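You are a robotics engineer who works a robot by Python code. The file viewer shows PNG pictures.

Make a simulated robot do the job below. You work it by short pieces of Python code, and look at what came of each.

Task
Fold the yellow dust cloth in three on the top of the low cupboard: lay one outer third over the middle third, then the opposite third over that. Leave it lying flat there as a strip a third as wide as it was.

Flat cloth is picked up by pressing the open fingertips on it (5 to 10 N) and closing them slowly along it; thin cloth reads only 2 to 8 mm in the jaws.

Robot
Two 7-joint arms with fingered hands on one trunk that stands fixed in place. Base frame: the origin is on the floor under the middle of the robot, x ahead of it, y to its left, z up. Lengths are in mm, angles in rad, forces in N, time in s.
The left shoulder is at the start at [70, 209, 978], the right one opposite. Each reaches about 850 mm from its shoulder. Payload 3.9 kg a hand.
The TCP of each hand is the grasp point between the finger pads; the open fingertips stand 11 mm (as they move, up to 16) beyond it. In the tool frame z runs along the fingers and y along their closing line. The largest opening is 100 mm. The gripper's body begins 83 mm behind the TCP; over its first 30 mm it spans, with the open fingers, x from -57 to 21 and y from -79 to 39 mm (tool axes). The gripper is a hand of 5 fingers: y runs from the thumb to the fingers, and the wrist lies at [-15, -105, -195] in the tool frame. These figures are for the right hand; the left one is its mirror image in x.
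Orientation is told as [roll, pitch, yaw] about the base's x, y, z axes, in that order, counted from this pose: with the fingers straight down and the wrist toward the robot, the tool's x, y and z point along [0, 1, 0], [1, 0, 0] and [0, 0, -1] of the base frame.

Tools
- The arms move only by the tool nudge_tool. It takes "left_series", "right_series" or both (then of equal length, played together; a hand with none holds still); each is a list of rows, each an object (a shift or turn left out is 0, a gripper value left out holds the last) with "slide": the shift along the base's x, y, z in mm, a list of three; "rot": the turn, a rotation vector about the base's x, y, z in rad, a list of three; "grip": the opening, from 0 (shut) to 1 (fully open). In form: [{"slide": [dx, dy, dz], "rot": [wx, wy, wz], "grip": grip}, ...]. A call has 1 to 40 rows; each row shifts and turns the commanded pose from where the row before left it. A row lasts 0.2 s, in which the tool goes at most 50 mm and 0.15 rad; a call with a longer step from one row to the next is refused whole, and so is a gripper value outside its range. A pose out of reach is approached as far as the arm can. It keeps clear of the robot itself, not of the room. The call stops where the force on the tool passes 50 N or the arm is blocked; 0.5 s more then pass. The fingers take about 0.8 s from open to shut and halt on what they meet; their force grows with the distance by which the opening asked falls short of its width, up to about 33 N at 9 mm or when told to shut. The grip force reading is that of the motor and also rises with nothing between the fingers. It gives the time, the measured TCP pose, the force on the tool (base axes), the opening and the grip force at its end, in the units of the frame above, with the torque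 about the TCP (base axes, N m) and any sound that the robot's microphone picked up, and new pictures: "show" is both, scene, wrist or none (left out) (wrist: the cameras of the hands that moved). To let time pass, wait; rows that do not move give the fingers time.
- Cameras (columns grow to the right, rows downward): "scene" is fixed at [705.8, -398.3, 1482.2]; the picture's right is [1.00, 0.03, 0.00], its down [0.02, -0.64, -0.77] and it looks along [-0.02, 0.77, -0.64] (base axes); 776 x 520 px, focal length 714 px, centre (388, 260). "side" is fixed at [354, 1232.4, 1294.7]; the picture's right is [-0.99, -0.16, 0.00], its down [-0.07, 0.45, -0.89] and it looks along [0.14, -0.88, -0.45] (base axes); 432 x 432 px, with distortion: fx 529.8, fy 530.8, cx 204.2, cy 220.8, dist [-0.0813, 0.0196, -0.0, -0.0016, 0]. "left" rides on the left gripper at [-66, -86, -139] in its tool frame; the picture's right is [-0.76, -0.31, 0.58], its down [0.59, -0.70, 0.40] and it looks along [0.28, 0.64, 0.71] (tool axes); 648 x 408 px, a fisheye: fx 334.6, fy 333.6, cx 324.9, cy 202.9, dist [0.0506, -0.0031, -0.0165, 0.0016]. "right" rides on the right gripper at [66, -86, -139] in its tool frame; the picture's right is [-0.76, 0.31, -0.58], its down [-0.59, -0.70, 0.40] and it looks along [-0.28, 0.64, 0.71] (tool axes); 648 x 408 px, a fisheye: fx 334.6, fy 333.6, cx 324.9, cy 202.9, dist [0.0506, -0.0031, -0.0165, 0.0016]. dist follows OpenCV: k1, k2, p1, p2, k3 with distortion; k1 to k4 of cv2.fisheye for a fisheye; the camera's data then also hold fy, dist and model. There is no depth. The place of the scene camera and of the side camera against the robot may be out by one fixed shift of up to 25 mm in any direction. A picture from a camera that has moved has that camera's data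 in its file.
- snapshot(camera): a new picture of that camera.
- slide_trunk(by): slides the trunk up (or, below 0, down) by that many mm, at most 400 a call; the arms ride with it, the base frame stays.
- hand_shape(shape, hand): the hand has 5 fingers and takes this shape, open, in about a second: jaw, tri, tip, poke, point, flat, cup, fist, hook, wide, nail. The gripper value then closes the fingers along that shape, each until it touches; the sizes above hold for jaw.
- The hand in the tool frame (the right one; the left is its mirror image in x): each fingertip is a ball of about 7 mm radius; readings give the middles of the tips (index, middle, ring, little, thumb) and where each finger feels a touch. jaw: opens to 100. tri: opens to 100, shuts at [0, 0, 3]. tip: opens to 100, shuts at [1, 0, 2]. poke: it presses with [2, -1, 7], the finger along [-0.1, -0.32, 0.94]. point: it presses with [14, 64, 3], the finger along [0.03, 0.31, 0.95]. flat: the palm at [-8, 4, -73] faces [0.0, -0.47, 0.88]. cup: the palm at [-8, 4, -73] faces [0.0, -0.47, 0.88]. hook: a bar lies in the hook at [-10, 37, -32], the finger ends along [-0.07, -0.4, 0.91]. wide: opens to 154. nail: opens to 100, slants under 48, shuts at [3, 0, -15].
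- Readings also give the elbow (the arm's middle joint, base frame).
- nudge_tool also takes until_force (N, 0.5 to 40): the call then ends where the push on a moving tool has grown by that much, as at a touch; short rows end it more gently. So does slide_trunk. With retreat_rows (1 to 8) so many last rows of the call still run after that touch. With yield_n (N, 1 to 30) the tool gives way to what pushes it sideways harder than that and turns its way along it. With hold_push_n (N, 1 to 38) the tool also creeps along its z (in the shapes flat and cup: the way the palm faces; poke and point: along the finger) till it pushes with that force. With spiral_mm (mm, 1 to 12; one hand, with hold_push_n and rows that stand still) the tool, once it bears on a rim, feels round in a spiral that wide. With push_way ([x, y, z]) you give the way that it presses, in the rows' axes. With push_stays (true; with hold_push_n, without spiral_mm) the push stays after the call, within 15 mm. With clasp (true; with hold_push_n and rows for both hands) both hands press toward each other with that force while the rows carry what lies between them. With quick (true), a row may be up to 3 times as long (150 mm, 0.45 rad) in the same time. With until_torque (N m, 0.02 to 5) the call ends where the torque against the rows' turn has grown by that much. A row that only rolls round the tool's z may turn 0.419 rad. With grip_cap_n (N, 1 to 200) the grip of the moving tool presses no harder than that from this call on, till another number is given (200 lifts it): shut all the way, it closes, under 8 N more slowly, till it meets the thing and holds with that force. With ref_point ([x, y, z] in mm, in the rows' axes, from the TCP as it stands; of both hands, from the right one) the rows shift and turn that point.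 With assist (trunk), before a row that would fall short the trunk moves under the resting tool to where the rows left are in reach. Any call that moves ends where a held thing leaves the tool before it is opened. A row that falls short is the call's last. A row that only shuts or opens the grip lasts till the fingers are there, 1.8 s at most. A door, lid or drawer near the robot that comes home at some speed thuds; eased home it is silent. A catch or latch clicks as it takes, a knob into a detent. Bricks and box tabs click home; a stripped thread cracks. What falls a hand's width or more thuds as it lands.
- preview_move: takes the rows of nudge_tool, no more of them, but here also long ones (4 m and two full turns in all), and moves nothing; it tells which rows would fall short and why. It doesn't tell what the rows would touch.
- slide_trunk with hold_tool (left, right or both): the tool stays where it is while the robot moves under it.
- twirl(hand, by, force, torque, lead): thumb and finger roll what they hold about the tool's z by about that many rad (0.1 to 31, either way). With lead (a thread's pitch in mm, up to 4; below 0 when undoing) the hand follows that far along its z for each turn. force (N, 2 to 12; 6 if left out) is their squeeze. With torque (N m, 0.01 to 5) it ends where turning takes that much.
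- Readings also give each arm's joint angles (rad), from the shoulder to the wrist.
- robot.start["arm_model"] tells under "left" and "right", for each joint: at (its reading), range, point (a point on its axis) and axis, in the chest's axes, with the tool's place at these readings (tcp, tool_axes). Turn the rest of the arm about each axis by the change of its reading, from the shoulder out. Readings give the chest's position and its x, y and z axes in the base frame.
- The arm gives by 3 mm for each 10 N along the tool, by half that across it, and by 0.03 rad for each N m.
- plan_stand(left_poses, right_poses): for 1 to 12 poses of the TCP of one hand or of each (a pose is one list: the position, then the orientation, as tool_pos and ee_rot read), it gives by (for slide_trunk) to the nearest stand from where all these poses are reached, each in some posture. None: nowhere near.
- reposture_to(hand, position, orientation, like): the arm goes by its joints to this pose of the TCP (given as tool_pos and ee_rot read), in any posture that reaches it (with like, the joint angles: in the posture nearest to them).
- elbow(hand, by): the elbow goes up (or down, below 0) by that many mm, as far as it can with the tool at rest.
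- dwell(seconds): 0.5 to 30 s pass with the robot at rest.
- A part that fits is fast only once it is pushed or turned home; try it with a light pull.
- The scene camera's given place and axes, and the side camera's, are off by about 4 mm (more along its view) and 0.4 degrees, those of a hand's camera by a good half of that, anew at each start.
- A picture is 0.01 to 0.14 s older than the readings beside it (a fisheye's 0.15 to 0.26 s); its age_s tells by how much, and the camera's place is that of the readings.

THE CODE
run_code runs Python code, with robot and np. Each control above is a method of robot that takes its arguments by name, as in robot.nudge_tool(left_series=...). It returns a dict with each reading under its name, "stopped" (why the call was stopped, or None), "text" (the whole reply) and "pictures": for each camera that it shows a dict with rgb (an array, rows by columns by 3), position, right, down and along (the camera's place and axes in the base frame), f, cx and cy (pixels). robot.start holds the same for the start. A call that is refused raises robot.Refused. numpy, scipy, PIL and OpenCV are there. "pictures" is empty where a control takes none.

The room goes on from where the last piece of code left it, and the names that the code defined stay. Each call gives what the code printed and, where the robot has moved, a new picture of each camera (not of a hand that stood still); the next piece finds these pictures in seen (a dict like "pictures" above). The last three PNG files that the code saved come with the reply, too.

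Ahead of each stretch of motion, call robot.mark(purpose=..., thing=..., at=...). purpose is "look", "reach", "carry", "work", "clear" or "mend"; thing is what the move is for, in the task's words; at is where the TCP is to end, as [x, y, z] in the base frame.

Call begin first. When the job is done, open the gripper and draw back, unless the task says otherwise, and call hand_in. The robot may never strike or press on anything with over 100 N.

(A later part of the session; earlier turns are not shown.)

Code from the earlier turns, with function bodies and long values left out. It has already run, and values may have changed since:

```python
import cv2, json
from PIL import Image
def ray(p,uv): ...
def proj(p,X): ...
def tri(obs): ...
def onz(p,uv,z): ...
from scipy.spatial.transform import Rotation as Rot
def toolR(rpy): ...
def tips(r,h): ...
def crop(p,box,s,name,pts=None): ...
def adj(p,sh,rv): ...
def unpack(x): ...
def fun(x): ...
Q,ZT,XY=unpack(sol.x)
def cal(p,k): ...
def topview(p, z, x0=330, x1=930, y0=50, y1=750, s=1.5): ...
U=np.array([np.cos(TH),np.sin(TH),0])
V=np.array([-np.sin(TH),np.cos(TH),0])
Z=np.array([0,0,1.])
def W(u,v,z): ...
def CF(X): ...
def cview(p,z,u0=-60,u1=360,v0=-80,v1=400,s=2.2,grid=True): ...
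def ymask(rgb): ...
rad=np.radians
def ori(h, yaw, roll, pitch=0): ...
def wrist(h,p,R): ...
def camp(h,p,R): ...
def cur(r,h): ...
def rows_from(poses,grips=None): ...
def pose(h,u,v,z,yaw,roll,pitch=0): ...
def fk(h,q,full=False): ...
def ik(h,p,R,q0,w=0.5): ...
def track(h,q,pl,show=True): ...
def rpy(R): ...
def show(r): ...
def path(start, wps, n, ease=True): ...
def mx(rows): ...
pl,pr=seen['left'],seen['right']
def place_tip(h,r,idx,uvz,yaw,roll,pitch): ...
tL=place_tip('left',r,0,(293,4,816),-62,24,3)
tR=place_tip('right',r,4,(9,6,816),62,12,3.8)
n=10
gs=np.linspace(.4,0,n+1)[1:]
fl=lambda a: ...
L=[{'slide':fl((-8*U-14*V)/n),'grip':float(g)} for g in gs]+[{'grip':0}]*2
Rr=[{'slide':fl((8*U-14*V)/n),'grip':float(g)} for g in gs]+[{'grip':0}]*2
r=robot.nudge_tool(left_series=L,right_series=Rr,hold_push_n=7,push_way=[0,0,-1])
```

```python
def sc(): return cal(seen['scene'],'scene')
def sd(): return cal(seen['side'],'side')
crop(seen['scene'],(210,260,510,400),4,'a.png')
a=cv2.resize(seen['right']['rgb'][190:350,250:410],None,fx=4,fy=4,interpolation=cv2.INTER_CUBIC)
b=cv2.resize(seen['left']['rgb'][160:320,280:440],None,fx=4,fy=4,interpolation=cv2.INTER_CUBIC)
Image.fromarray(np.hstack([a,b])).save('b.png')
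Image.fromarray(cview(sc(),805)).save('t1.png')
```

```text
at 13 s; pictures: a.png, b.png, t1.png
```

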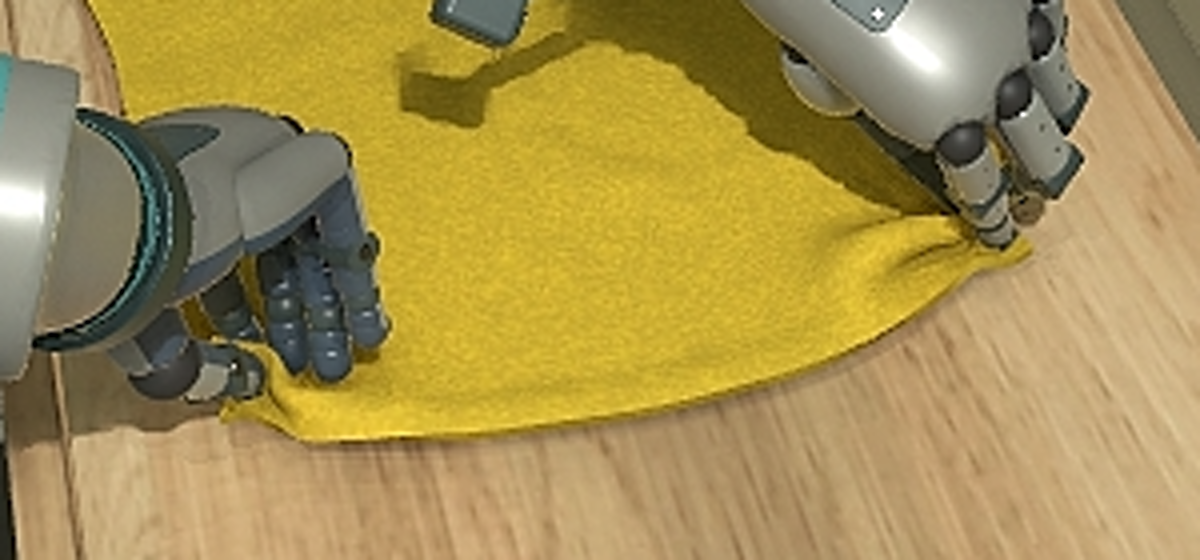

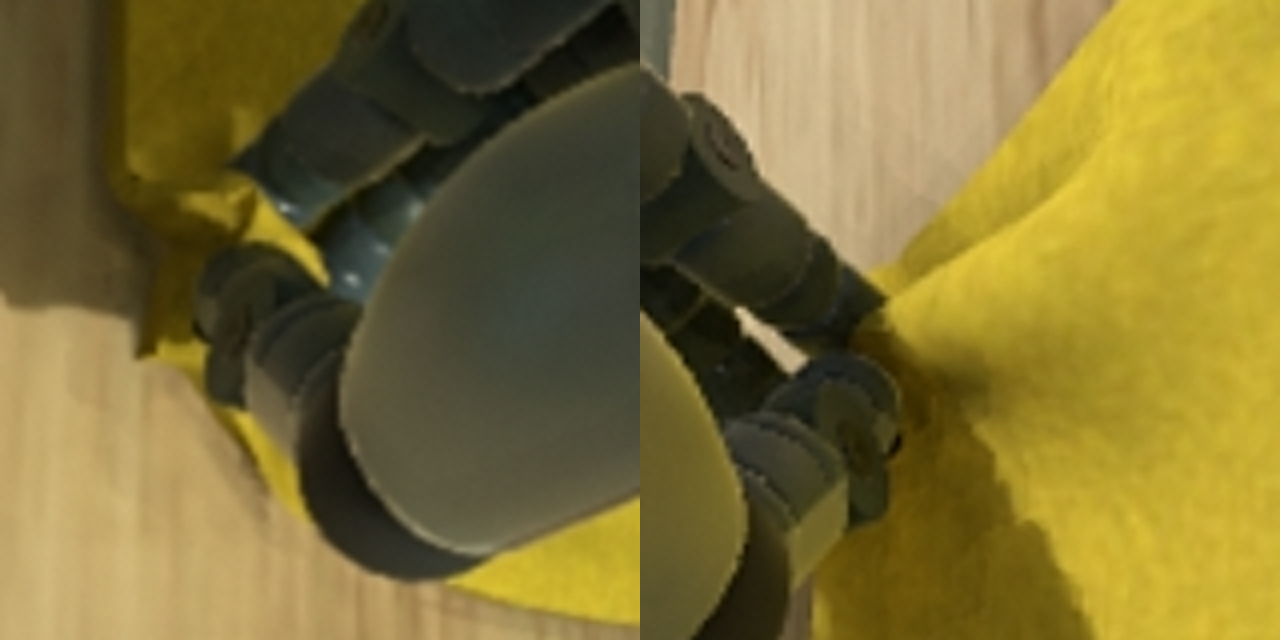

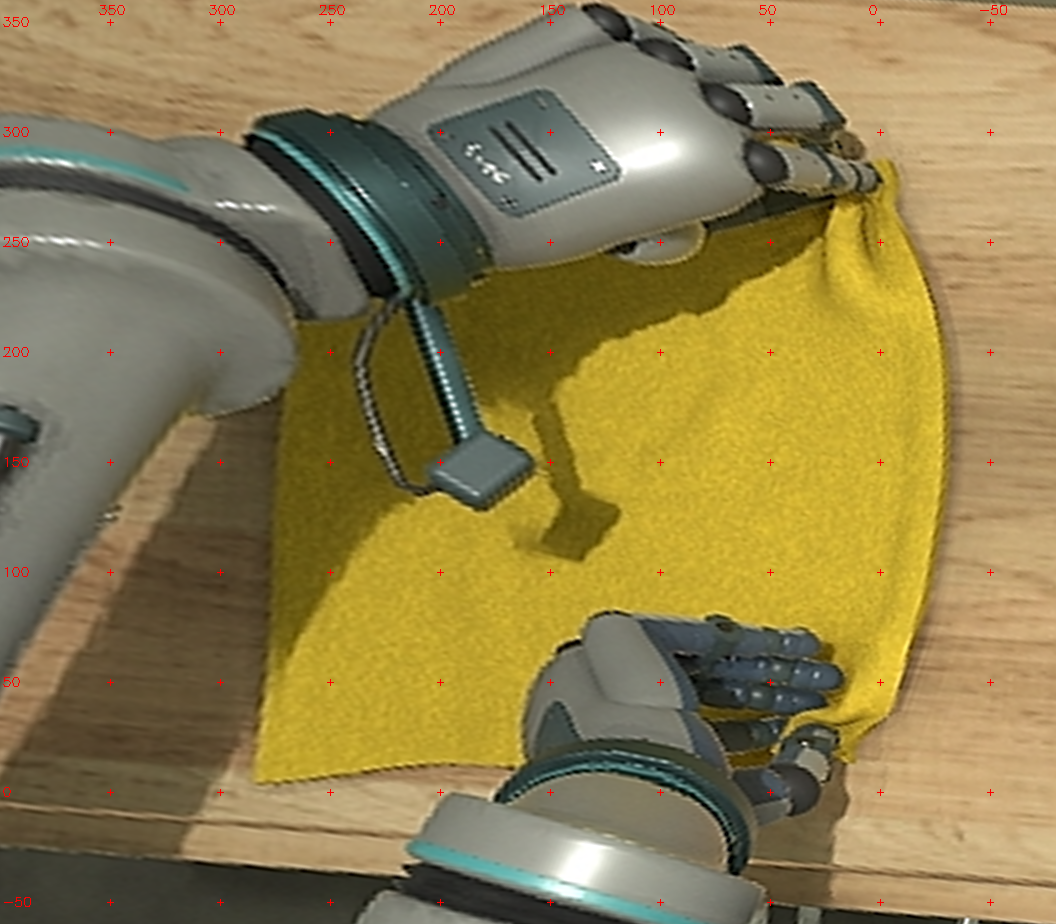

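```python
qr=np.array(r['right_joint angles']);ql=np.array(r['left_joint angles'])
for v in(255,230):
  for yaw in(90,105,120):
    s=''
    for roll in(25,32,39,46):
        p,R=pose('right',27,v,815,yaw,roll,4);q,e=ik('right',p,R,np.array([1.6,-.3,1.55,.9,-1.3,-.75,-.8]))
        s+=f' | roll{roll} e={e:.0f} q2={q[1]:.2f} q4={q[3]:.2f}'
    print(v,yaw,s)
for v in(255,230):
  for yaw in(-70,-90,-105):
    s=''
    for roll in(25,32,39,46):
        p,R=pose('left',280,v,815,yaw,roll,4);q,e=ik('left',p,R,np.array([1.5,1,1.75,.9,-.95,-1.05,-1.2]))
        s+=f' | roll{roll} e={e:.0f} q4={q[3]:.2f} cam{CF(camp("left",p,R)).round()}'
    print(v,yaw,s)
```

```text
255 90  | roll25 e=48 q2=-0.40 q4=0.96 | roll32 e=38 q2=-0.40 q4=1.00 | roll39 e=29 q2=-0.40 q4=1.04 | roll46 e=21 q2=-0.40 q4=1.08
255 105  | roll25 e=57 q2=-0.40 q4=0.88 | roll32 e=42 q2=-0.40 q4=0.91 | roll39 e=29 q2=-0.40 q4=0.94 | roll46 e=16 q2=-0.40 q4=0.97
255 120  | roll25 e=74 q2=-0.40 q4=0.82 | roll32 e=57 q2=-0.40 q4=0.83 | roll39 e=41 q2=-0.40 q4=0.84 | roll46 e=27 q2=-0.40 q4=0.85
230 90  | roll25 e=31 q2=-0.40 q4=0.92 | roll32 e=20 q2=-0.40 q4=0.96 | roll39 e=10 q2=-0.40 q4=1.01 | roll46 e=2 q2=-0.40 q4=1.05
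230 105  | roll25 e=42 q2=-0.40 q4=0.83 | roll32 e=26 q2=-0.40 q4=0.86 | roll39 e=12 q2=-0.40 q4=0.89 | roll46 e=0 q2=-0.39 q4=0.93
230 120  | roll25 e=60 q2=-0.40 q4=0.77 | roll32 e=43 q2=-0.40 q4=0.78 | roll39 e=26 q2=-0.40 q4=0.79 | roll46 e=11 q2=-0.40 q4=0.80
255 -70  | roll25 e=0 q4=0.50 cam[137. 301. 907.] | roll32 e=0 q4=0.81 cam[127. 297. 892.] | roll39 e=0 q4=0.99 cam[119. 293. 875.] | roll46 e=0 q4=1.13 cam[112. 289. 858.]
255 -90  | roll25 e=29 q4=0.19 cam[161. 348. 907.] | roll32 e=12 q4=0.19 cam[150. 347. 892.] | roll39 e=0 q4=0.45 cam[141. 345. 875.] | roll46 e=0 q4=0.73 cam[134. 344. 858.]
255 -105  | roll25 e=57 q4=0.19 cam[189. 375. 907.] | roll32 e=42 q4=0.19 cam[178. 377. 892.] | roll39 e=28 q4=0.19 cam[169. 378. 875.] | roll46 e=16 q4=0.19 cam[162. 379. 858.]
230 -70  | roll25 e=0 q4=0.61 cam[137. 276. 907.] | roll32 e=0 q4=0.87 cam[127. 272. 892.] | roll39 e=0 q4=1.04 cam[119. 268. 875.] | roll46 e=0 q4=1.17 cam[112. 264. 858.]
230 -90  | roll25 e=23 q4=0.19 cam[161. 323. 907.] | roll32 e=6 q4=0.19 cam[150. 322. 892.] | roll39 e=0 q4=0.59 cam[141. 320. 875.] | roll46 e=0 q4=0.82 cam[134. 319. 858.]
230 -105  | roll25 e=52 q4=0.19 cam[189. 350. 907.] | roll32 e=36 q4=0.19 cam[178. 352. 892.] | roll39 e=22 q4=0.19 cam[169. 353. 875.] | roll46 e=9 q4=0.19 cam[162. 354. 858.]
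at 13 s; pictures: none, as the robot has not moved
```

```python
for v in(250,230,215):
  for yaw in(45,60,75,90,105):
    s=''
    for roll,pitch in((18,4),(25,5),(32,6),(39,7),(46,8)):
        p,R=pose('right',27,v,815,yaw,roll,pitch);q,e=ik('right',p,R,np.array([1.6,-.3,1.55,.9,-1.3,-.75,-.8]))
        s+=f' | r{roll} e={e:.0f} q2={q[1]:.2f}'
    print(v,yaw,s)
```

```text
250 45  | r18 e=69 q2=-0.40 | r25 e=72 q2=-0.40 | r32 e=77 q2=-0.40 | r39 e=82 q2=-0.40 | r46 e=88 q2=-0.40
250 60  | r18 e=56 q2=-0.40 | r25 e=54 q2=-0.40 | r32 e=53 q2=-0.40 | r39 e=53 q2=-0.40 | r46 e=55 q2=-0.40
250 75  | r18 e=52 q2=-0.40 | r25 e=43 q2=-0.40 | r32 e=36 q2=-0.40 | r39 e=31 q2=-0.40 | r46 e=27 q2=-0.40
250 90  | r18 e=57 q2=-0.40 | r25 e=43 q2=-0.40 | r32 e=30 q2=-0.40 | r39 e=19 q2=-0.40 | r46 e=10 q2=-0.40
250 105  | r18 e=69 q2=-0.40 | r25 e=53 q2=-0.40 | r32 e=37 q2=-0.40 | r39 e=22 q2=-0.40 | r46 e=8 q2=-0.40
230 45  | r18 e=54 q2=-0.40 | r25 e=57 q2=-0.40 | r32 e=61 q2=-0.40 | r39 e=66 q2=-0.40 | r46 e=72 q2=-0.40
230 60  | r18 e=42 q2=-0.40 | r25 e=39 q2=-0.40 | r32 e=37 q2=-0.40 | r39 e=38 q2=-0.40 | r46 e=39 q2=-0.40
230 75  | r18 e=38 q2=-0.40 | r25 e=29 q2=-0.40 | r32 e=21 q2=-0.40 | r39 e=16 q2=-0.40 | r46 e=12 q2=-0.40
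230 90  | r18 e=44 q2=-0.40 | r25 e=30 q2=-0.40 | r32 e=16 q2=-0.40 | r39 e=5 q2=-0.40 | r46 e=0 q2=-0.38
230 105  | r18 e=58 q2=-0.40 | r25 e=40 q2=-0.40 | r32 e=24 q2=-0.40 | r39 e=8 q2=-0.40 | r46 e=0 q2=-0.37
215 45  | r18 e=43 q2=-0.40 | r25 e=46 q2=-0.40 | r32 e=50 q2=-0.40 | r39 e=55 q2=-0.40 | r46 e=61 q2=-0.40
215 60  | r18 e=31 q2=-0.40 | r25 e=28 q2=-0.40 | r32 e=26 q2=-0.40 | r39 e=26 q2=-0.40 | r46 e=27 q2=-0.40
215 75  | r18 e=28 q2=-0.40 | r25 e=18 q2=-0.40 | r32 e=10 q2=-0.40 | r39 e=4 q2=-0.40 | r46 e=0 q2=-0.40
215 90  | r18 e=34 q2=-0.40 | r25 e=20 q2=-0.40 | r32 e=6 q2=-0.40 | r39 e=0 q2=-0.37 | r46 e=0 q2=-0.32
215 105  | r18 e=49 q2=-0.40 | r25 e=31 q2=-0.40 | r32 e=15 q2=-0.40 | r39 e=0 q2=-0.40 | r46 e=0 q2=-0.31
at 13 s; pictures: none, as the robot has not moved
```

```python
def flip(Rm,phi): return Rot.from_rotvec(-rad(phi)*U).as_matrix()@Rm   # wrist swings toward +v
robot.mark(purpose='work',thing='yellow dust cloth: fold its right third over the middle third',at=fl(W(279,100,828)))
wl=[(W(277,-8,822),ori('left',-62,24,3)),(W(278,-21,834),flip(ori('left',-63,26,3),3)),(W(280,2,856),flip(ori('left',-66,28,3),15)),(W(281,42,864),flip(ori('left',-70,30,3),30))]
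wr=[(W(26,-10,821),ori('right',62,12,4)),(W(24,-24,833),flip(ori('right',64,14,4),3)),(W(22,0,855),flip(ori('right',70,17,4),14)),(W(21,42,863),flip(ori('right',76,22,4),26))]
for h,w in(('left',wl),('right',wr)):
    for p,R in w: print(h,CF(wrist(h,p,R)).round(),CF(camp(h,p,R)).round())
n=13
L=rows_from(path(cur(r,'left'),wl,n));Rr=rows_from(path(cur(r,'right'),wr,n));print(mx(L),mx(Rr))
pv=robot.preview_move(left_series=L,right_series=Rr);print(pv['text'])
if 'every row is in reach' in pv['text']:
    r=robot.nudge_tool(left_series=L,right_series=Rr);show(r)
```

```text
left [ 165.   62. 1000.] [131.  18. 918.]
left [ 162.   57. 1006.] [130.  10. 924.]
left [ 162.  117. 1005.] [130.  56. 932.]
left [163. 195. 973.] [131. 119. 915.]
right [ -52. -102. 1007.] [-101.  -49.  937.]
right [ -57. -106. 1023.] [-105.  -60.  948.]
right [ -58.  -49. 1056.] [-108.  -25.  972.]
right [ -65.   30. 1067.] [-111.   28.  979.]
(np.float64(13.102032817782195), np.float64(0.06809075031575675)) (np.float64(13.38189635147305), np.float64(0.0795192009685666))
every row is in reach
left fingertips at the last pose, as now bent (base frame): [[785.0, 320.0, 861.0], [791.0, 336.0, 864.0], [798.0, 351.0, 869.0], [800.0, 364.0, 885.0], [775.0, 332.0, 861.0]]
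right fingertips at the last pose, as now bent (base frame): [[532.0, 251.0, 847.0], [546.0, 253.0, 854.0], [559.0, 252.0, 867.0], [566.0, 262.0, 884.0], [533.0, 240.0, 858.0]]
t 16.6 stopped None
left tcp [282.52  42.34 860.1 ] F [0.9, -0.7, 0.1] open 5.2 gf 32.5 q [1.429, 0.874, 1.813, 0.908, -0.672, -0.738, -1.044]
   tips [[282.8, 26.2, 863.2], [293.5, 42.6, 863.6], [306.1, 52.5, 869.7], [312.8, 63.4, 884.6], [279.2, 39.8, 862.5]]
right tcp [ 22.59  41.13 859.2 ] F [0.1, -0.4, 0.4] open 4.7 gf 33.6 q [2.004, -0.264, 1.281, 1.042, -0.922, -1.183, -0.307]
   tips [[22.4, 52.5, 847.6], [36.7, 48.9, 856.8], [48.3, 42.0, 869.1], [58.1, 49.9, 885.8], [18.8, 41.8, 860.3]]
{'chest position': [-0.1, 0.4, 978.8]}
at 17 s; pictures: scene, right, left, side
```

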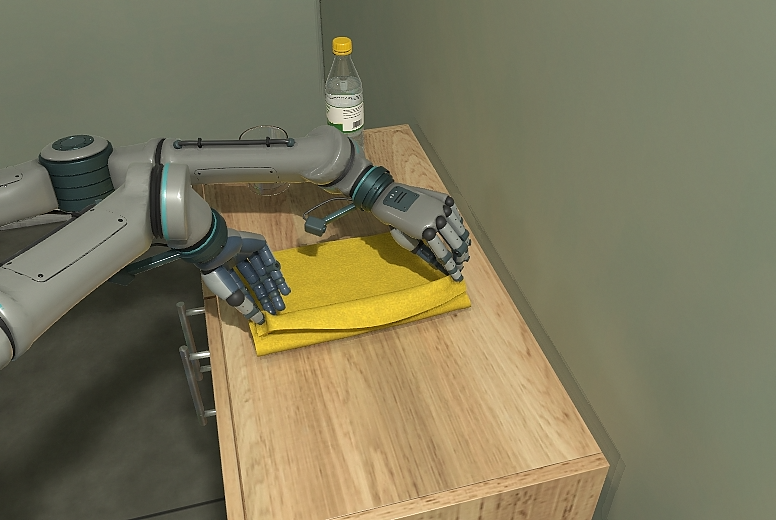

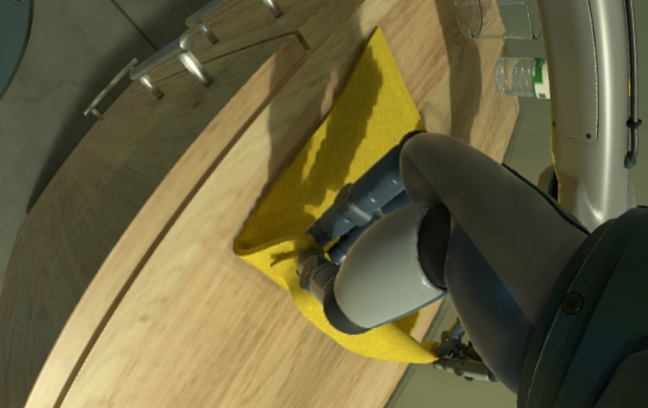

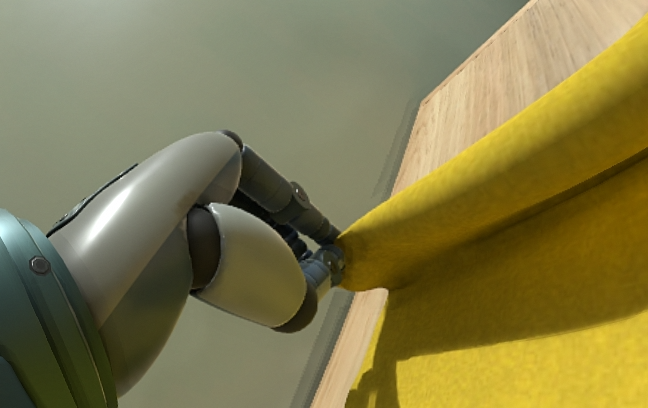

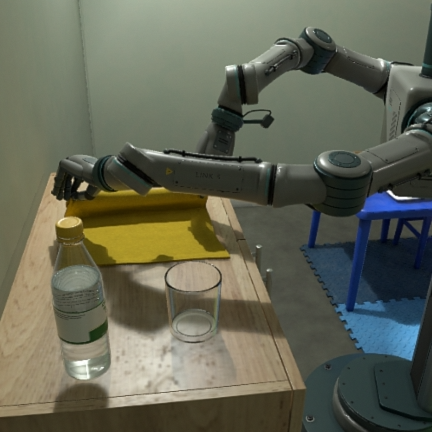

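```python
crop(seen['scene'],(210,210,510,380),4,'a.png')
crop(seen['side'],(40,160,260,280),5,'b.png')
Image.fromarray(cview(sc(),805)).save('t1.png')
print('nearL',CF(onz(seen['right'],(378,27),805)),CF(onz(sd(),(229,255),805)))
print('fold near',CF(onz(seen['right'],(234,247),808)))
```

```text
nearL [[  9.74 232.23 805.  ]] [[  8.12 233.09 805.  ]]
fold near [[  6.3   28.63 808.  ]]
at 17 s; pictures: a.png, b.png, t1.png
```

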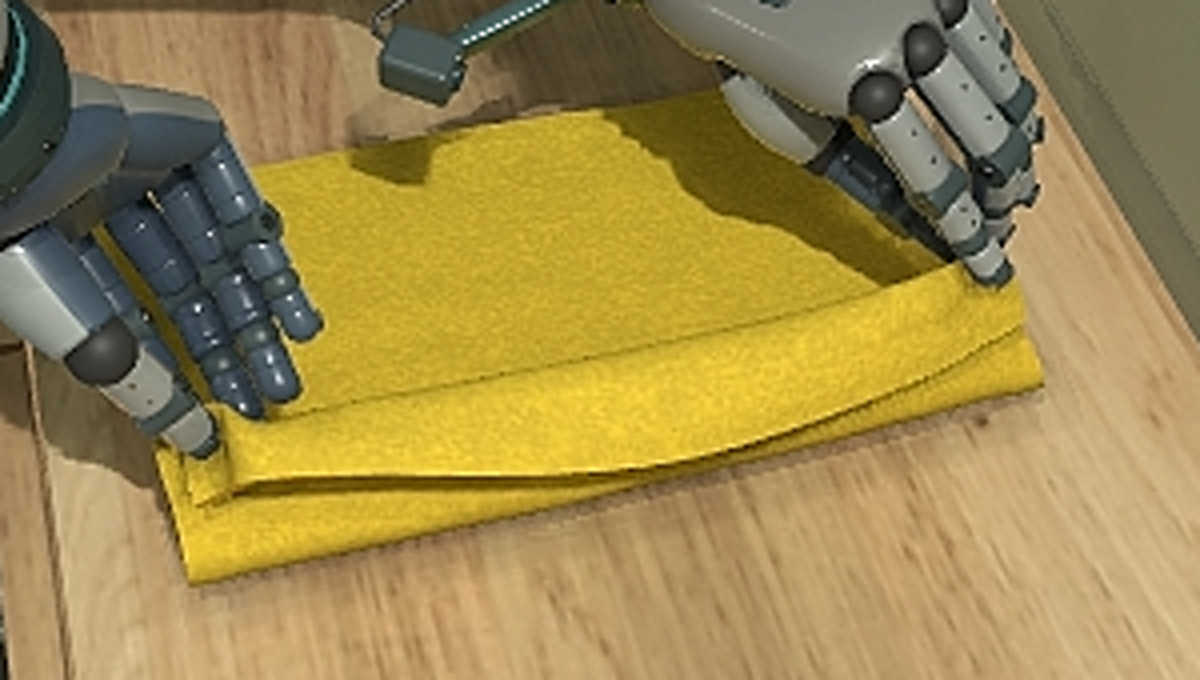

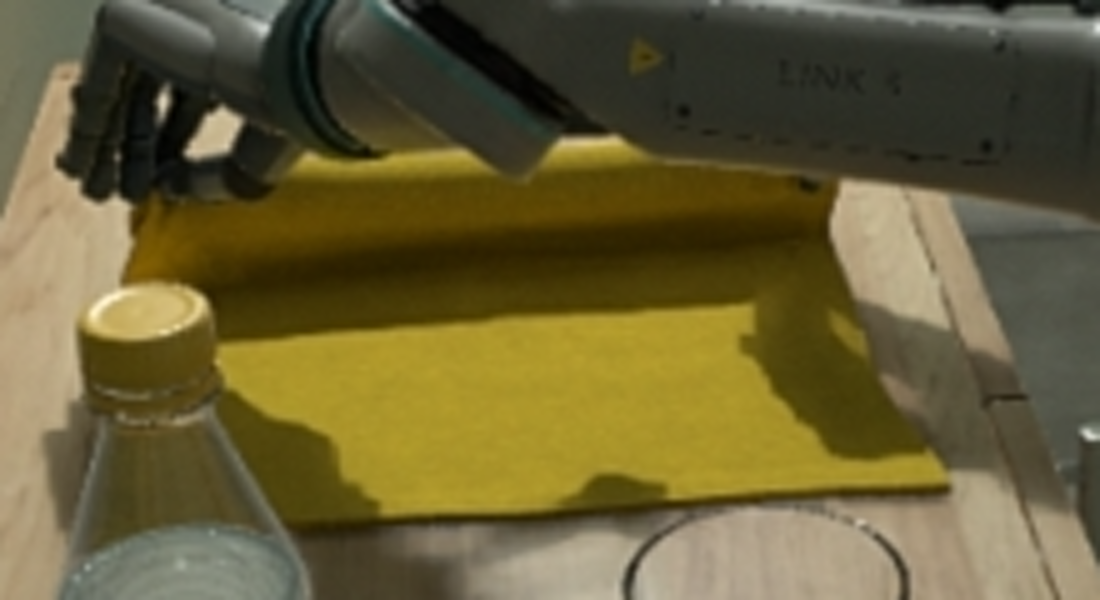

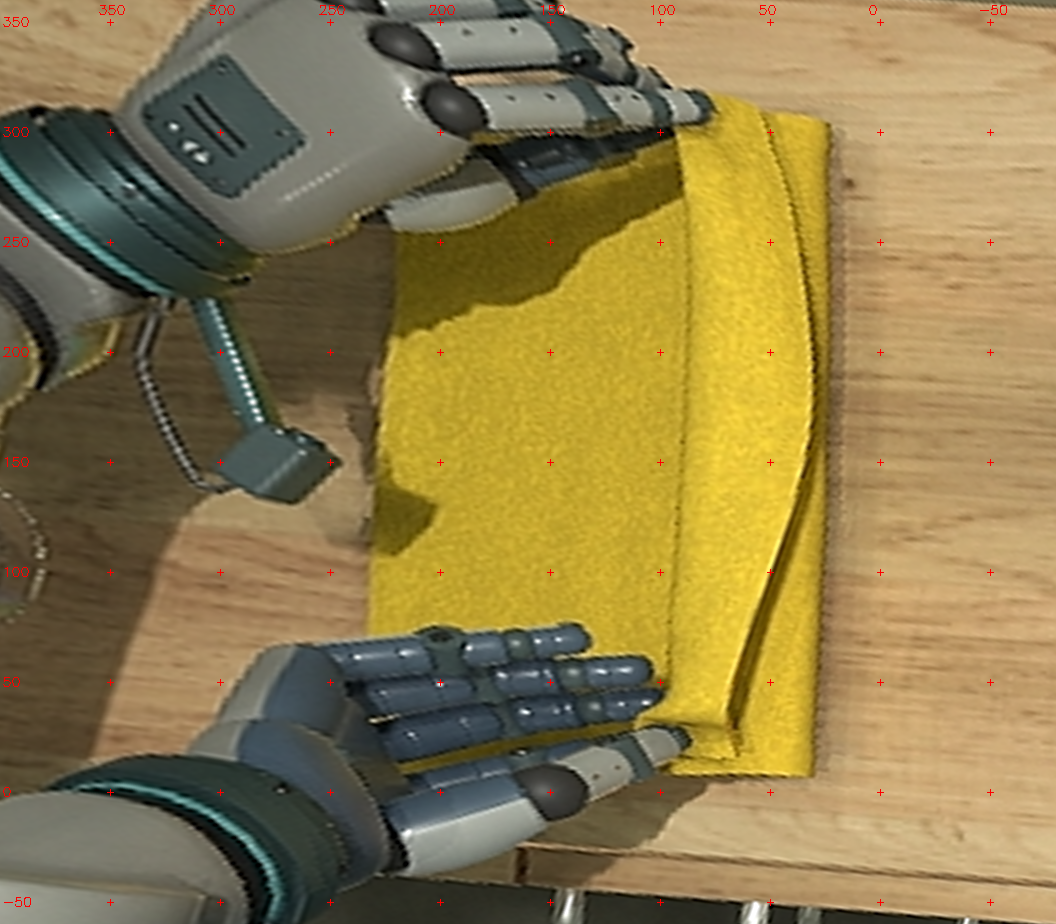

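```python
def clear(h,p,R):
    sx=1 if h=='right' else -1
    pts={'thumb0':([0,-62,-75],18),'thumb1':([0,-35,-30],11),'wrist':([-15*sx,-105,-195],50),'cuff':([-10*sx,-70,-148],42),'cam':([66*sx,-86,-139],22),'knuck':([12*sx,25,-75],14)}
    return {k:round(float((p+R@np.array(a))[2]-b-805)) for k,(a,b) in pts.items()}
Rl0,Rr0=ori('left',-62,24,3),ori('right',62,12,4)
dl=Rl0.T@(-np.cos(rad(28))*U-np.sin(rad(28))*V);dr=Rr0.T@(np.cos(rad(28))*U-np.sin(rad(28))*V)
tl=Rl0.T@(-V);tr_=Rr0.T@(-V)
def cd(x): return np.array([x@U,x@V,x@Z])
ql=np.array(r['left_joint angles']);qr=np.array(r['right_joint angles'])
for a in[(-70,30,30),(-70,26,50),(-80,30,45),(-80,30,52),(-90,36,45),(-65,22,55)]:
    R=flip(ori('left',a[0],a[1],3),a[2]);p=W(282,72,836);q,e=ik('left',p,R,ql)
    print('L',a,'e',round(e),q,'ridge',cd(R@dl),'tail',cd(R@tl),clear('left',p,R),CF(fk('left',q,True)[2][3]).round())
for a in[(76,22,26),(90,35,25),(90,45,35),(100,45,35),(90,55,50),(100,55,45),(90,60,65)]:
    R=flip(ori('right',a[0],a[1],4),a[2]);p=W(24,76,836);q,e=ik('right',p,R,qr)
    print('R',a,'e',round(e),q,'ridge',cd(R@dr),'tail',cd(R@tr_),clear('right',p,R),CF(wrist('right',p,R)).round())
```

```text
L (-70, 30, 30) e 0 [ 1.36  0.92  1.87  0.9  -0.6  -0.77 -1.15] ridge [-0.93 -0.35  0.08] tail [-0.13 -0.88  0.45] {'thumb0': 42, 'thumb1': 26, 'wrist': 90, 'cuff': 76, 'cam': 60, 'knuck': 88} [-165.  306.  944.]
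L (-70, 26, 50) e 0 [ 1.17  0.8   2.19  0.66 -0.22 -0.99 -1.32] ridge [-0.94 -0.25  0.24] tail [-0.14 -0.65  0.75] {'thumb0': 16, 'thumb1': 13, 'wrist': 31, 'cuff': 34, 'cam': 34, 'knuck': 85} [-162.  282.  908.]
L (-80, 30, 45) e 0 [ 1.18  0.77  2.21  0.6  -0.23 -1.08 -1.49] ridge [-0.98 -0.2   0.05] tail [-0.3  -0.71  0.64] {'thumb0': 16, 'thumb1': 14, 'wrist': 33, 'cuff': 35, 'cam': 20, 'knuck': 81} [-158.  274.  910.]
L (-80, 30, 52) e 0 [ 1.14  0.73  2.31  0.53 -0.14 -1.15 -1.53] ridge [-0.98 -0.19  0.08] tail [-0.3  -0.62  0.72] {'thumb0': 5, 'thumb1': 9, 'wrist': 9, 'cuff': 18, 'cam': 7, 'knuck': 78} [-157.  264.  900.]
L (-90, 36, 45) e 0 [ 1.15  0.73  2.31  0.54 -0.16 -1.19 -1.72] ridge [-0.98 -0.15 -0.14] tail [-0.45 -0.7   0.56] {'thumb0': 8, 'thumb1': 10, 'wrist': 14, 'cuff': 21, 'cam': -6, 'knuck': 71} [-157.  264.  902.]
L (-65, 22, 55) e 0 [ 1.18  0.75  2.21  0.55 -0.17 -1.06 -1.21] ridge [-0.91 -0.21  0.36] tail [-0.05 -0.56  0.83] {'thumb0': 12, 'thumb1': 12, 'wrist': 20, 'cuff': 26, 'cam': 37, 'knuck': 85} [-157.  268.  908.]
R (76, 22, 26) e 0 [ 1.96 -0.38  1.26  0.94 -0.95 -1.16 -0.29] ridge [ 0.95 -0.15  0.27] tail [ 0.22 -0.84  0.5 ] {'thumb0': 97, 'thumb1': 57, 'wrist': 185, 'cuff': 140, 'cam': 125, 'knuck': 64} [ -62.   64. 1040.]
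R (90, 35, 25) e 0 [ 1.93 -0.24  1.32  1.14 -1.07 -1.01 -0.58] ridge [0.92 0.14 0.36] tail [ 0.41 -0.74  0.54] {'thumb0': 93, 'thumb1': 55, 'wrist': 176, 'cuff': 133, 'cam': 111, 'knuck': 59} [ -76.   38. 1031.]
R (90, 45, 35) e 0 [ 2.01 -0.28  1.24  1.23 -1.24 -0.97 -0.53] ridge [0.84 0.28 0.47] tail [ 0.36 -0.6   0.72] {'thumb0': 90, 'thumb1': 56, 'wrist': 162, 'cuff': 121, 'cam': 98, 'knuck': 42} [-103.   62. 1017.]
R (100, 45, 35) e 0 [ 1.91 -0.24  1.34  1.15 -1.09 -1.07 -0.81] ridge [0.83 0.4  0.38] tail [ 0.51 -0.53  0.67] {'thumb0': 95, 'thumb1': 58, 'wrist': 174, 'cuff': 130, 'cam': 111, 'knuck': 49} [ -81.   46. 1029.]
R (90, 55, 50) e 0 [ 2.08 -0.36  1.17  1.27 -1.37 -1.03 -0.54] ridge [0.73 0.49 0.47] tail [ 0.3  -0.35  0.89] {'thumb0': 87, 'thumb1': 57, 'wrist': 143, 'cuff': 104, 'cam': 89, 'knuck': 22} [-127.   92.  998.]
R (100, 55, 45) e 0 [ 1.98 -0.26  1.28  1.25 -1.24 -1.02 -0.81] ridge [0.73 0.54 0.42] tail [ 0.45 -0.38  0.81] {'thumb0': 93, 'thumb1': 59, 'wrist': 161, 'cuff': 119, 'cam': 102, 'knuck': 34} [-105.   61. 1016.]
R (90, 60, 65) e 0 [ 1.9  -0.4   1.3   1.21 -1.54 -1.37 -0.6 ] ridge [0.67 0.65 0.36] tail [ 0.27 -0.09  0.96] {'thumb0': 85, 'thumb1': 58, 'wrist': 126, 'cuff': 90, 'cam': 90, 'knuck': 8} [-137.  122.  981.]
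at 17 s; pictures: none, as the robot has not moved
```

```python
wl=[(W(283,58,855),flip(ori('left',-69,27,3),41)),(W(285,72,839),flip(ori('left',-68,24,3),50))]
wr=[(W(21,60,855),flip(ori('right',85,37,4),35)),(W(20,76,839),flip(ori('right',92,50,4),45))]
n=8
L=rows_from(path(cur(r,'left'),wl,n));Rr=rows_from(path(cur(r,'right'),wr,n));print(mx(L),mx(Rr))
pv=robot.preview_move(left_series=L,right_series=Rr);print(pv['text'])
if 'every row is in reach' in pv['text']:
    r=robot.nudge_tool(left_series=L,right_series=Rr,show='both');show(r)
    crop(r['pictures']['scene'],(200,200,500,380),4,'a.png')
```

```text
(np.float64(6.387537467449166), np.float64(0.07306771163194814)) (np.float64(6.98467239864556), np.float64(0.11547617951946687))
every row is in reach
left fingertips at the last pose, as now bent (base frame): [[776.0, 349.0, 847.0], [780.0, 368.0, 840.0], [789.0, 382.0, 841.0], [791.0, 400.0, 850.0], [767.0, 361.0, 842.0]]
right fingertips at the last pose, as now bent (base frame): [[518.0, 277.0, 822.0], [526.0, 288.0, 834.0], [532.0, 294.0, 849.0], [527.0, 309.0, 863.0], [519.0, 270.0, 837.0]]
t 19.2 stopped None
left tcp [284.1   69.81 837.2 ] F [-1.1, -0.8, 0.2] open 5.2 gf 32.9 q [1.227, 0.771, 2.119, 0.579, -0.19, -1.028, -1.262]
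   tips [[284.3, 56.1, 846.2], [295.3, 70.7, 839.5], [308.7, 81.4, 840.3], [317.1, 96.7, 849.3], [281.8, 68.2, 842.3]]
right tcp [ 19.8   75.32 837.2 ] F [1.5, -0.3, 0.7] open 4.5 gf 33.0 q [2.061, -0.332, 1.208, 1.234, -1.244, -1.031, -0.586]
   tips [[19.0, 81.4, 822.2], [28.9, 86.3, 834.8], [38.1, 91.5, 849.9], [37.8, 107.6, 863.3], [16.3, 73.6, 836.9]]
{'chest position': [-0.5, -0.7, 977.9]}
at 19 s; pictures: scene, right, left, side, a.png
```

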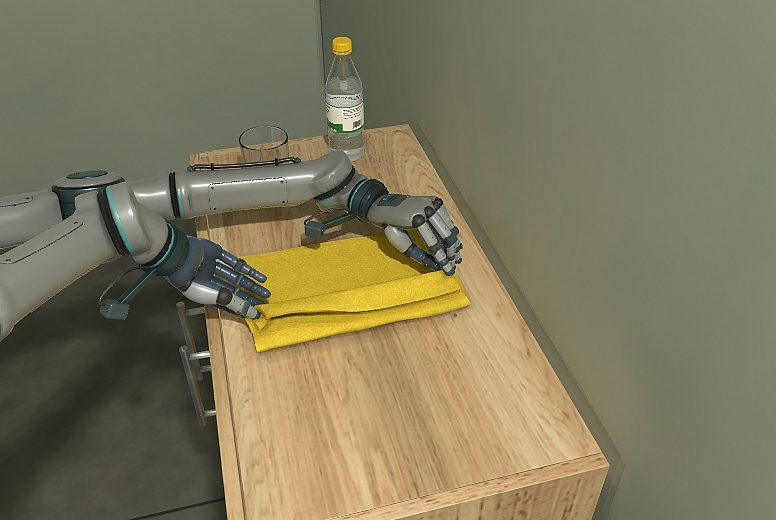

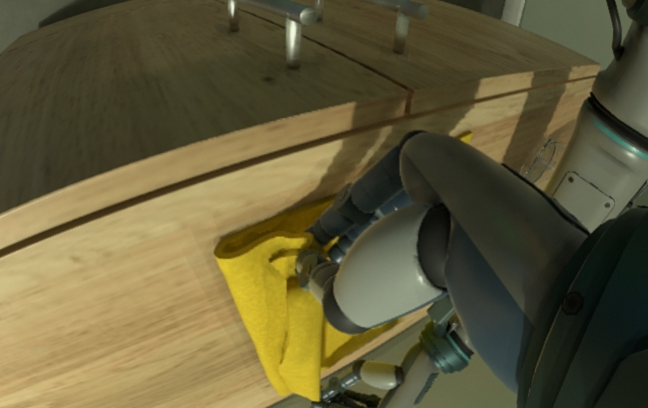

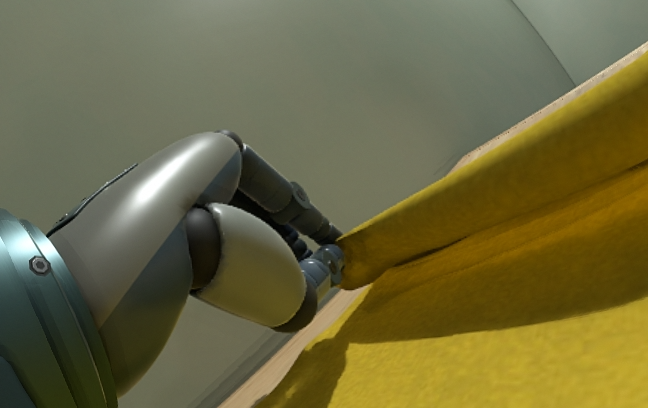

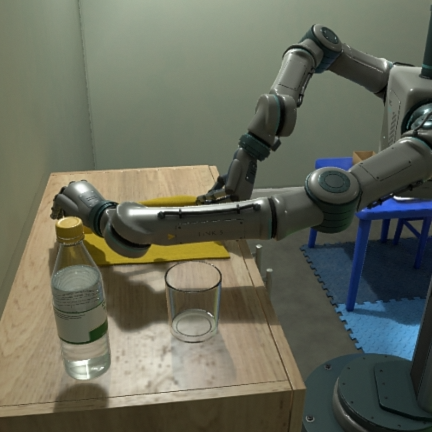

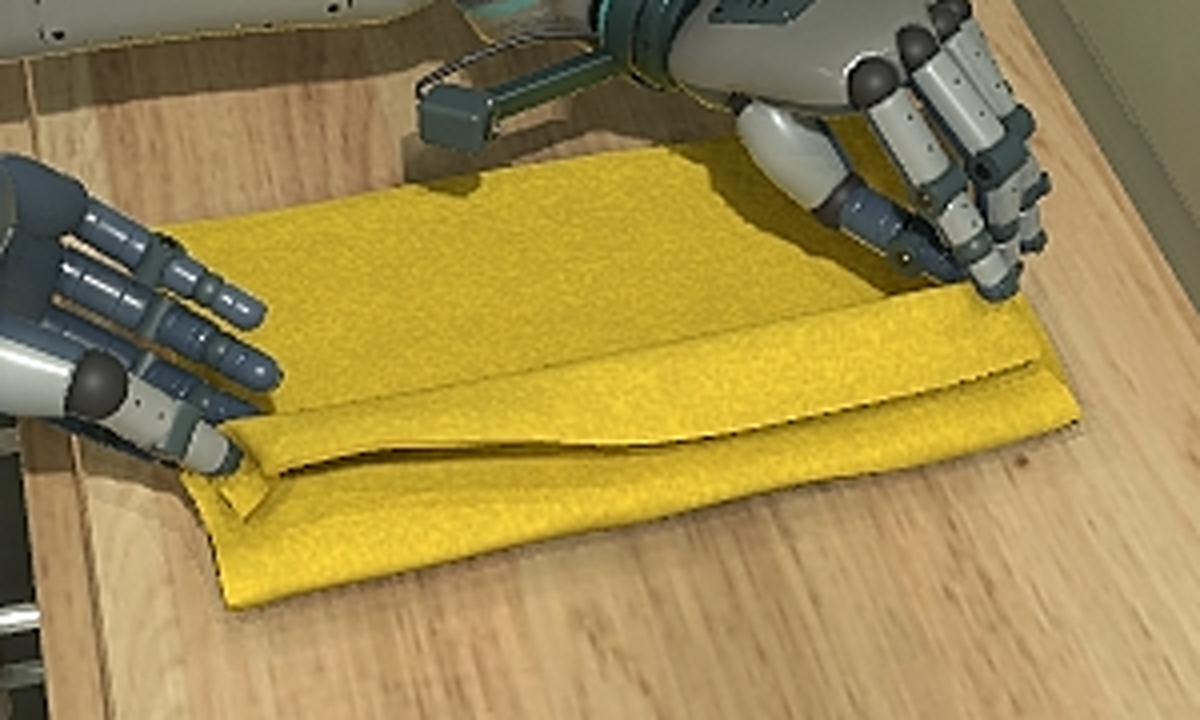

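```python
Image.fromarray(cview(sc(),808)).save('t1.png')
crop(seen['right'],(190,180,440,408),4,'b.png')
crop(seen['left'],(300,40,648,400),3,'a.png')
print('fold near',CF(tri([(seen['right'],(216,252)),(sc(),(257,349))])[0]))
print('corner near',CF(tri([(seen['right'],(271,263)),(sc(),(261.5,329))])[0]))
```

```text
fold near [  7.83  32.31 813.34]
corner near [ 20.34  55.66 824.29]
at 19 s; pictures: t1.png, b.png, a.png
```

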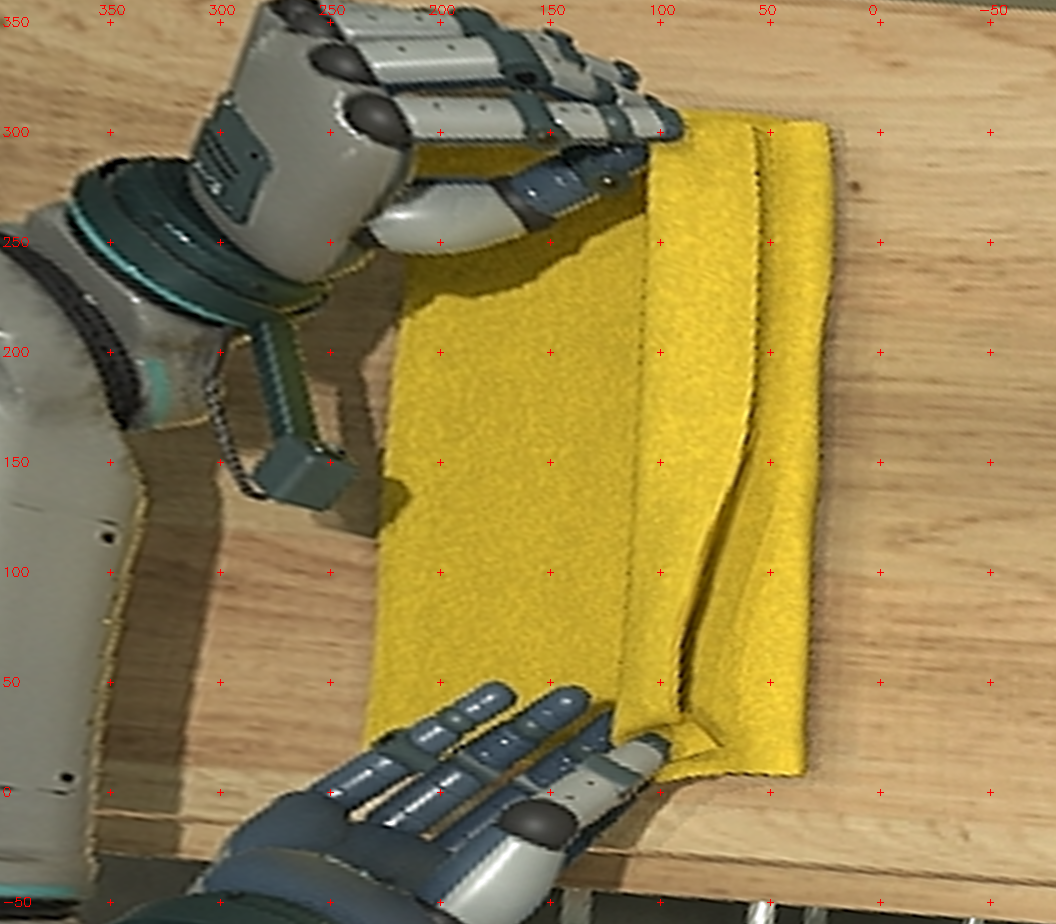

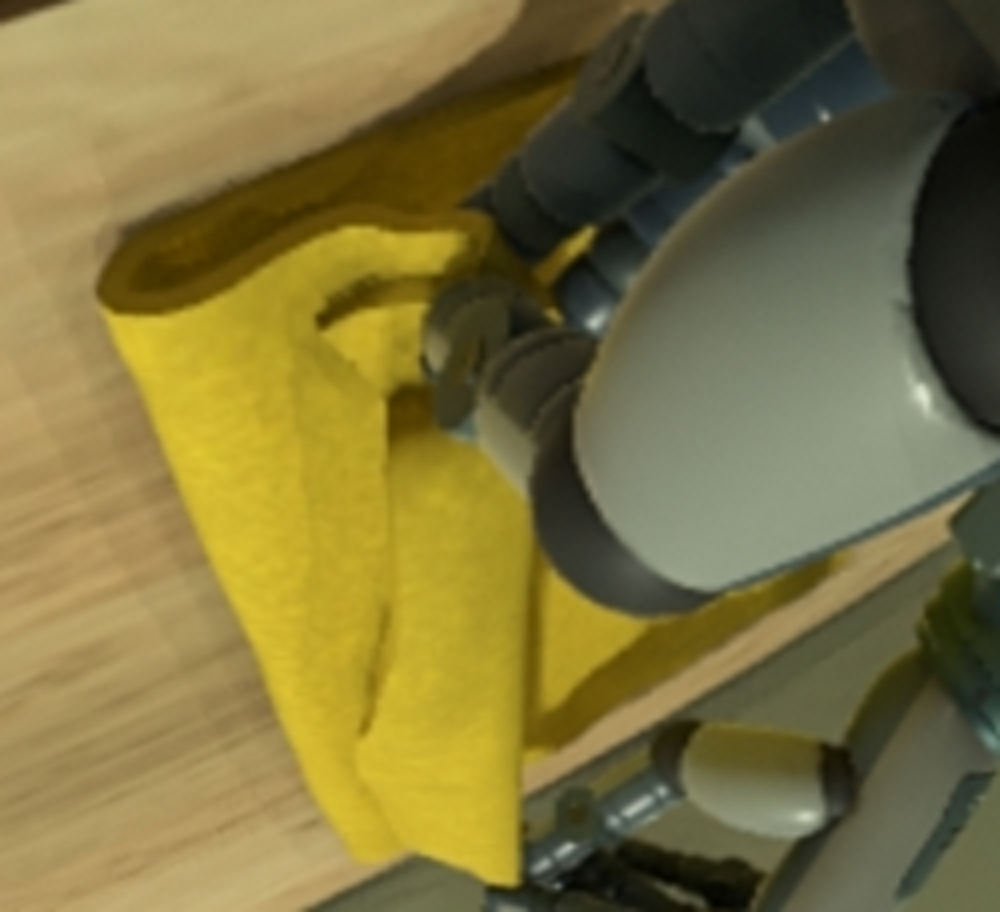

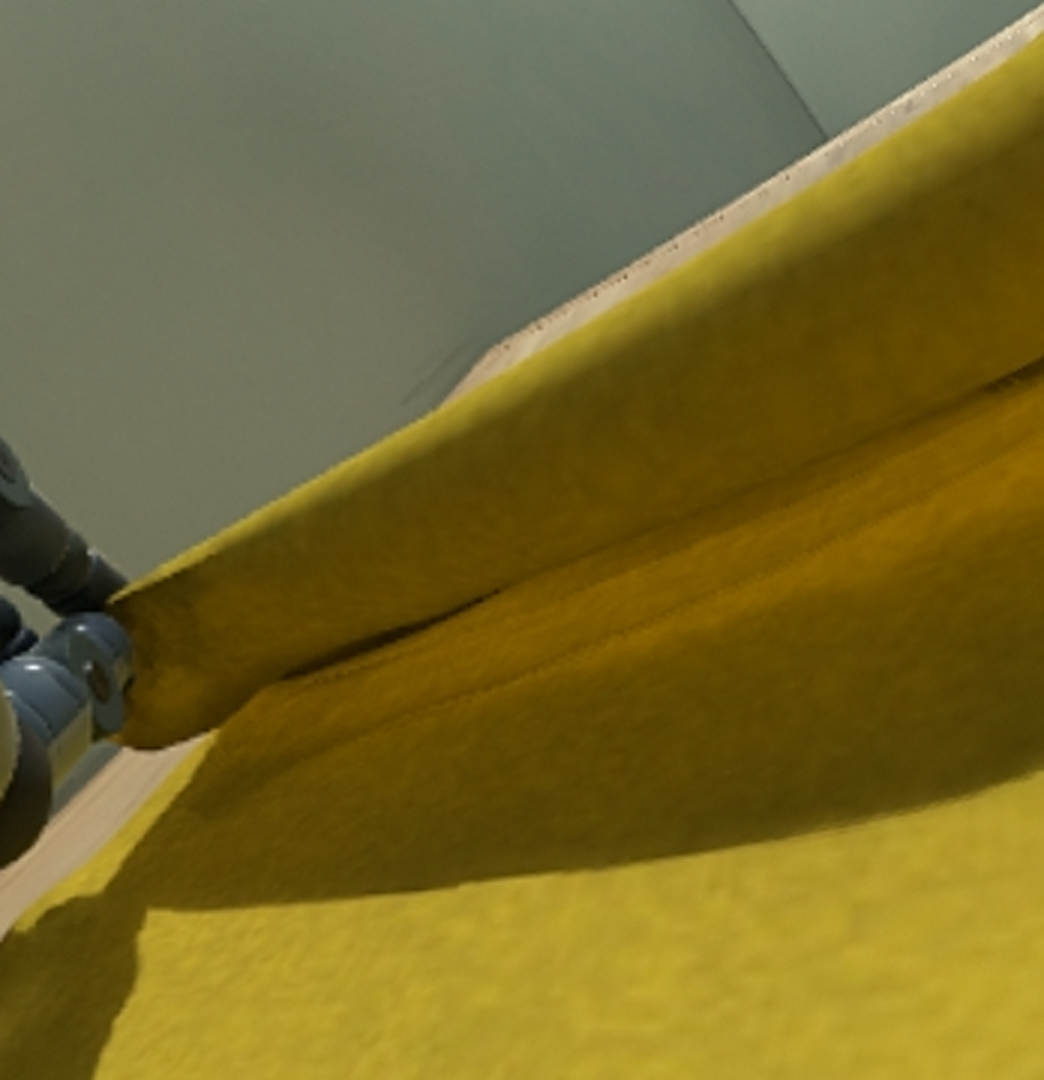

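```python
robot.mark(purpose='clear',thing='yellow dust cloth: let go of the first flap',at=fl(W(280,135,885)))
pL,RL=cur(r,'left');pR,RR=cur(r,'right')
wl=[(pL+14*V+10*Z,RL),(pL+44*V+22*Z,flip(ori('left',-68,25,3),40)),(W(280,138,890),flip(ori('left',-70,27,3),18))]
wr=[(pR+14*V+10*Z,RR),(pR+44*V+22*Z,flip(ori('right',92,48,4),30)),(W(22,142,890),flip(ori('right',93,44,5),10))]
n=10
g=list(np.interp(np.arange(1,n+1),[0,3,n],[0.05,.36,.36]))
L=rows_from(path((pL,RL),wl,n),g);Rr=rows_from(path((pR,RR),wr,n),g);print(mx(L),mx(Rr))
print([np.round(x['slide'],1).tolist() for x in L])
pv=robot.preview_move(left_series=L,right_series=Rr);print(pv['text'])
if 'every row is in reach' in pv['text']:
    r=robot.nudge_tool(left_series=L,right_series=Rr,show='both');show(r)
    crop(r['pictures']['scene'],(200,200,500,380),4,'a.png')
```

```text
(np.float64(11.875067702548963), np.float64(0.09814323749185268)) (np.float64(11.607250808677017), np.float64(0.09847358285329409))
[[-2.4, 6.2, 5.0], [-3.4, 8.9, 6.4], [-3.8, 10.1, 5.0], [-3.7, 9.8, 3.3], [-3.5, 8.3, 3.7], [-3.2, 6.5, 5.9], [-2.9, 4.8, 7.1], [-2.4, 3.5, 7.0], [-1.8, 2.5, 5.7], [-1.2, 1.6, 3.9]]
every row is in reach
left fingertips at the last pose, as now bent (base frame): [[749.0, 409.0, 890.0], [752.0, 429.0, 894.0], [762.0, 441.0, 901.0], [765.0, 451.0, 918.0], [740.0, 421.0, 894.0]]
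right fingertips at the last pose, as now bent (base frame): [[492.0, 347.0, 881.0], [504.0, 349.0, 893.0], [515.0, 349.0, 907.0], [516.0, 354.0, 927.0], [496.0, 333.0, 889.0]]
t 22.3 stopped None
left tcp [279.62 138.84 891.2 ] F [0.3, -0.2, 0.0] open 35.4 gf 0.2 q [1.564, 0.913, 1.822, 0.747, -0.721, -1.112, -0.956]
   tips [[285.3, 113.0, 893.3], [298.8, 121.9, 900.1], [312.5, 129.5, 909.6], [319.6, 136.9, 924.9], [271.3, 161.1, 879.6]]
right tcp [ 24.08 143.98 890.5 ] F [-0.2, -0.3, -0.1] open 34.0 gf 0.0 q [1.745, -0.194, 1.606, 1.213, -1.41, -0.899, -0.541]
   tips [[21.8, 168.2, 881.7], [33.2, 169.2, 892.5], [43.2, 172.4, 907.0], [46.3, 175.6, 925.4], [27.2, 117.6, 891.1]]
{'chest position': [-0.7, -0.6, 978.0]}
at 22 s; pictures: scene, right, left, side, a.png
```

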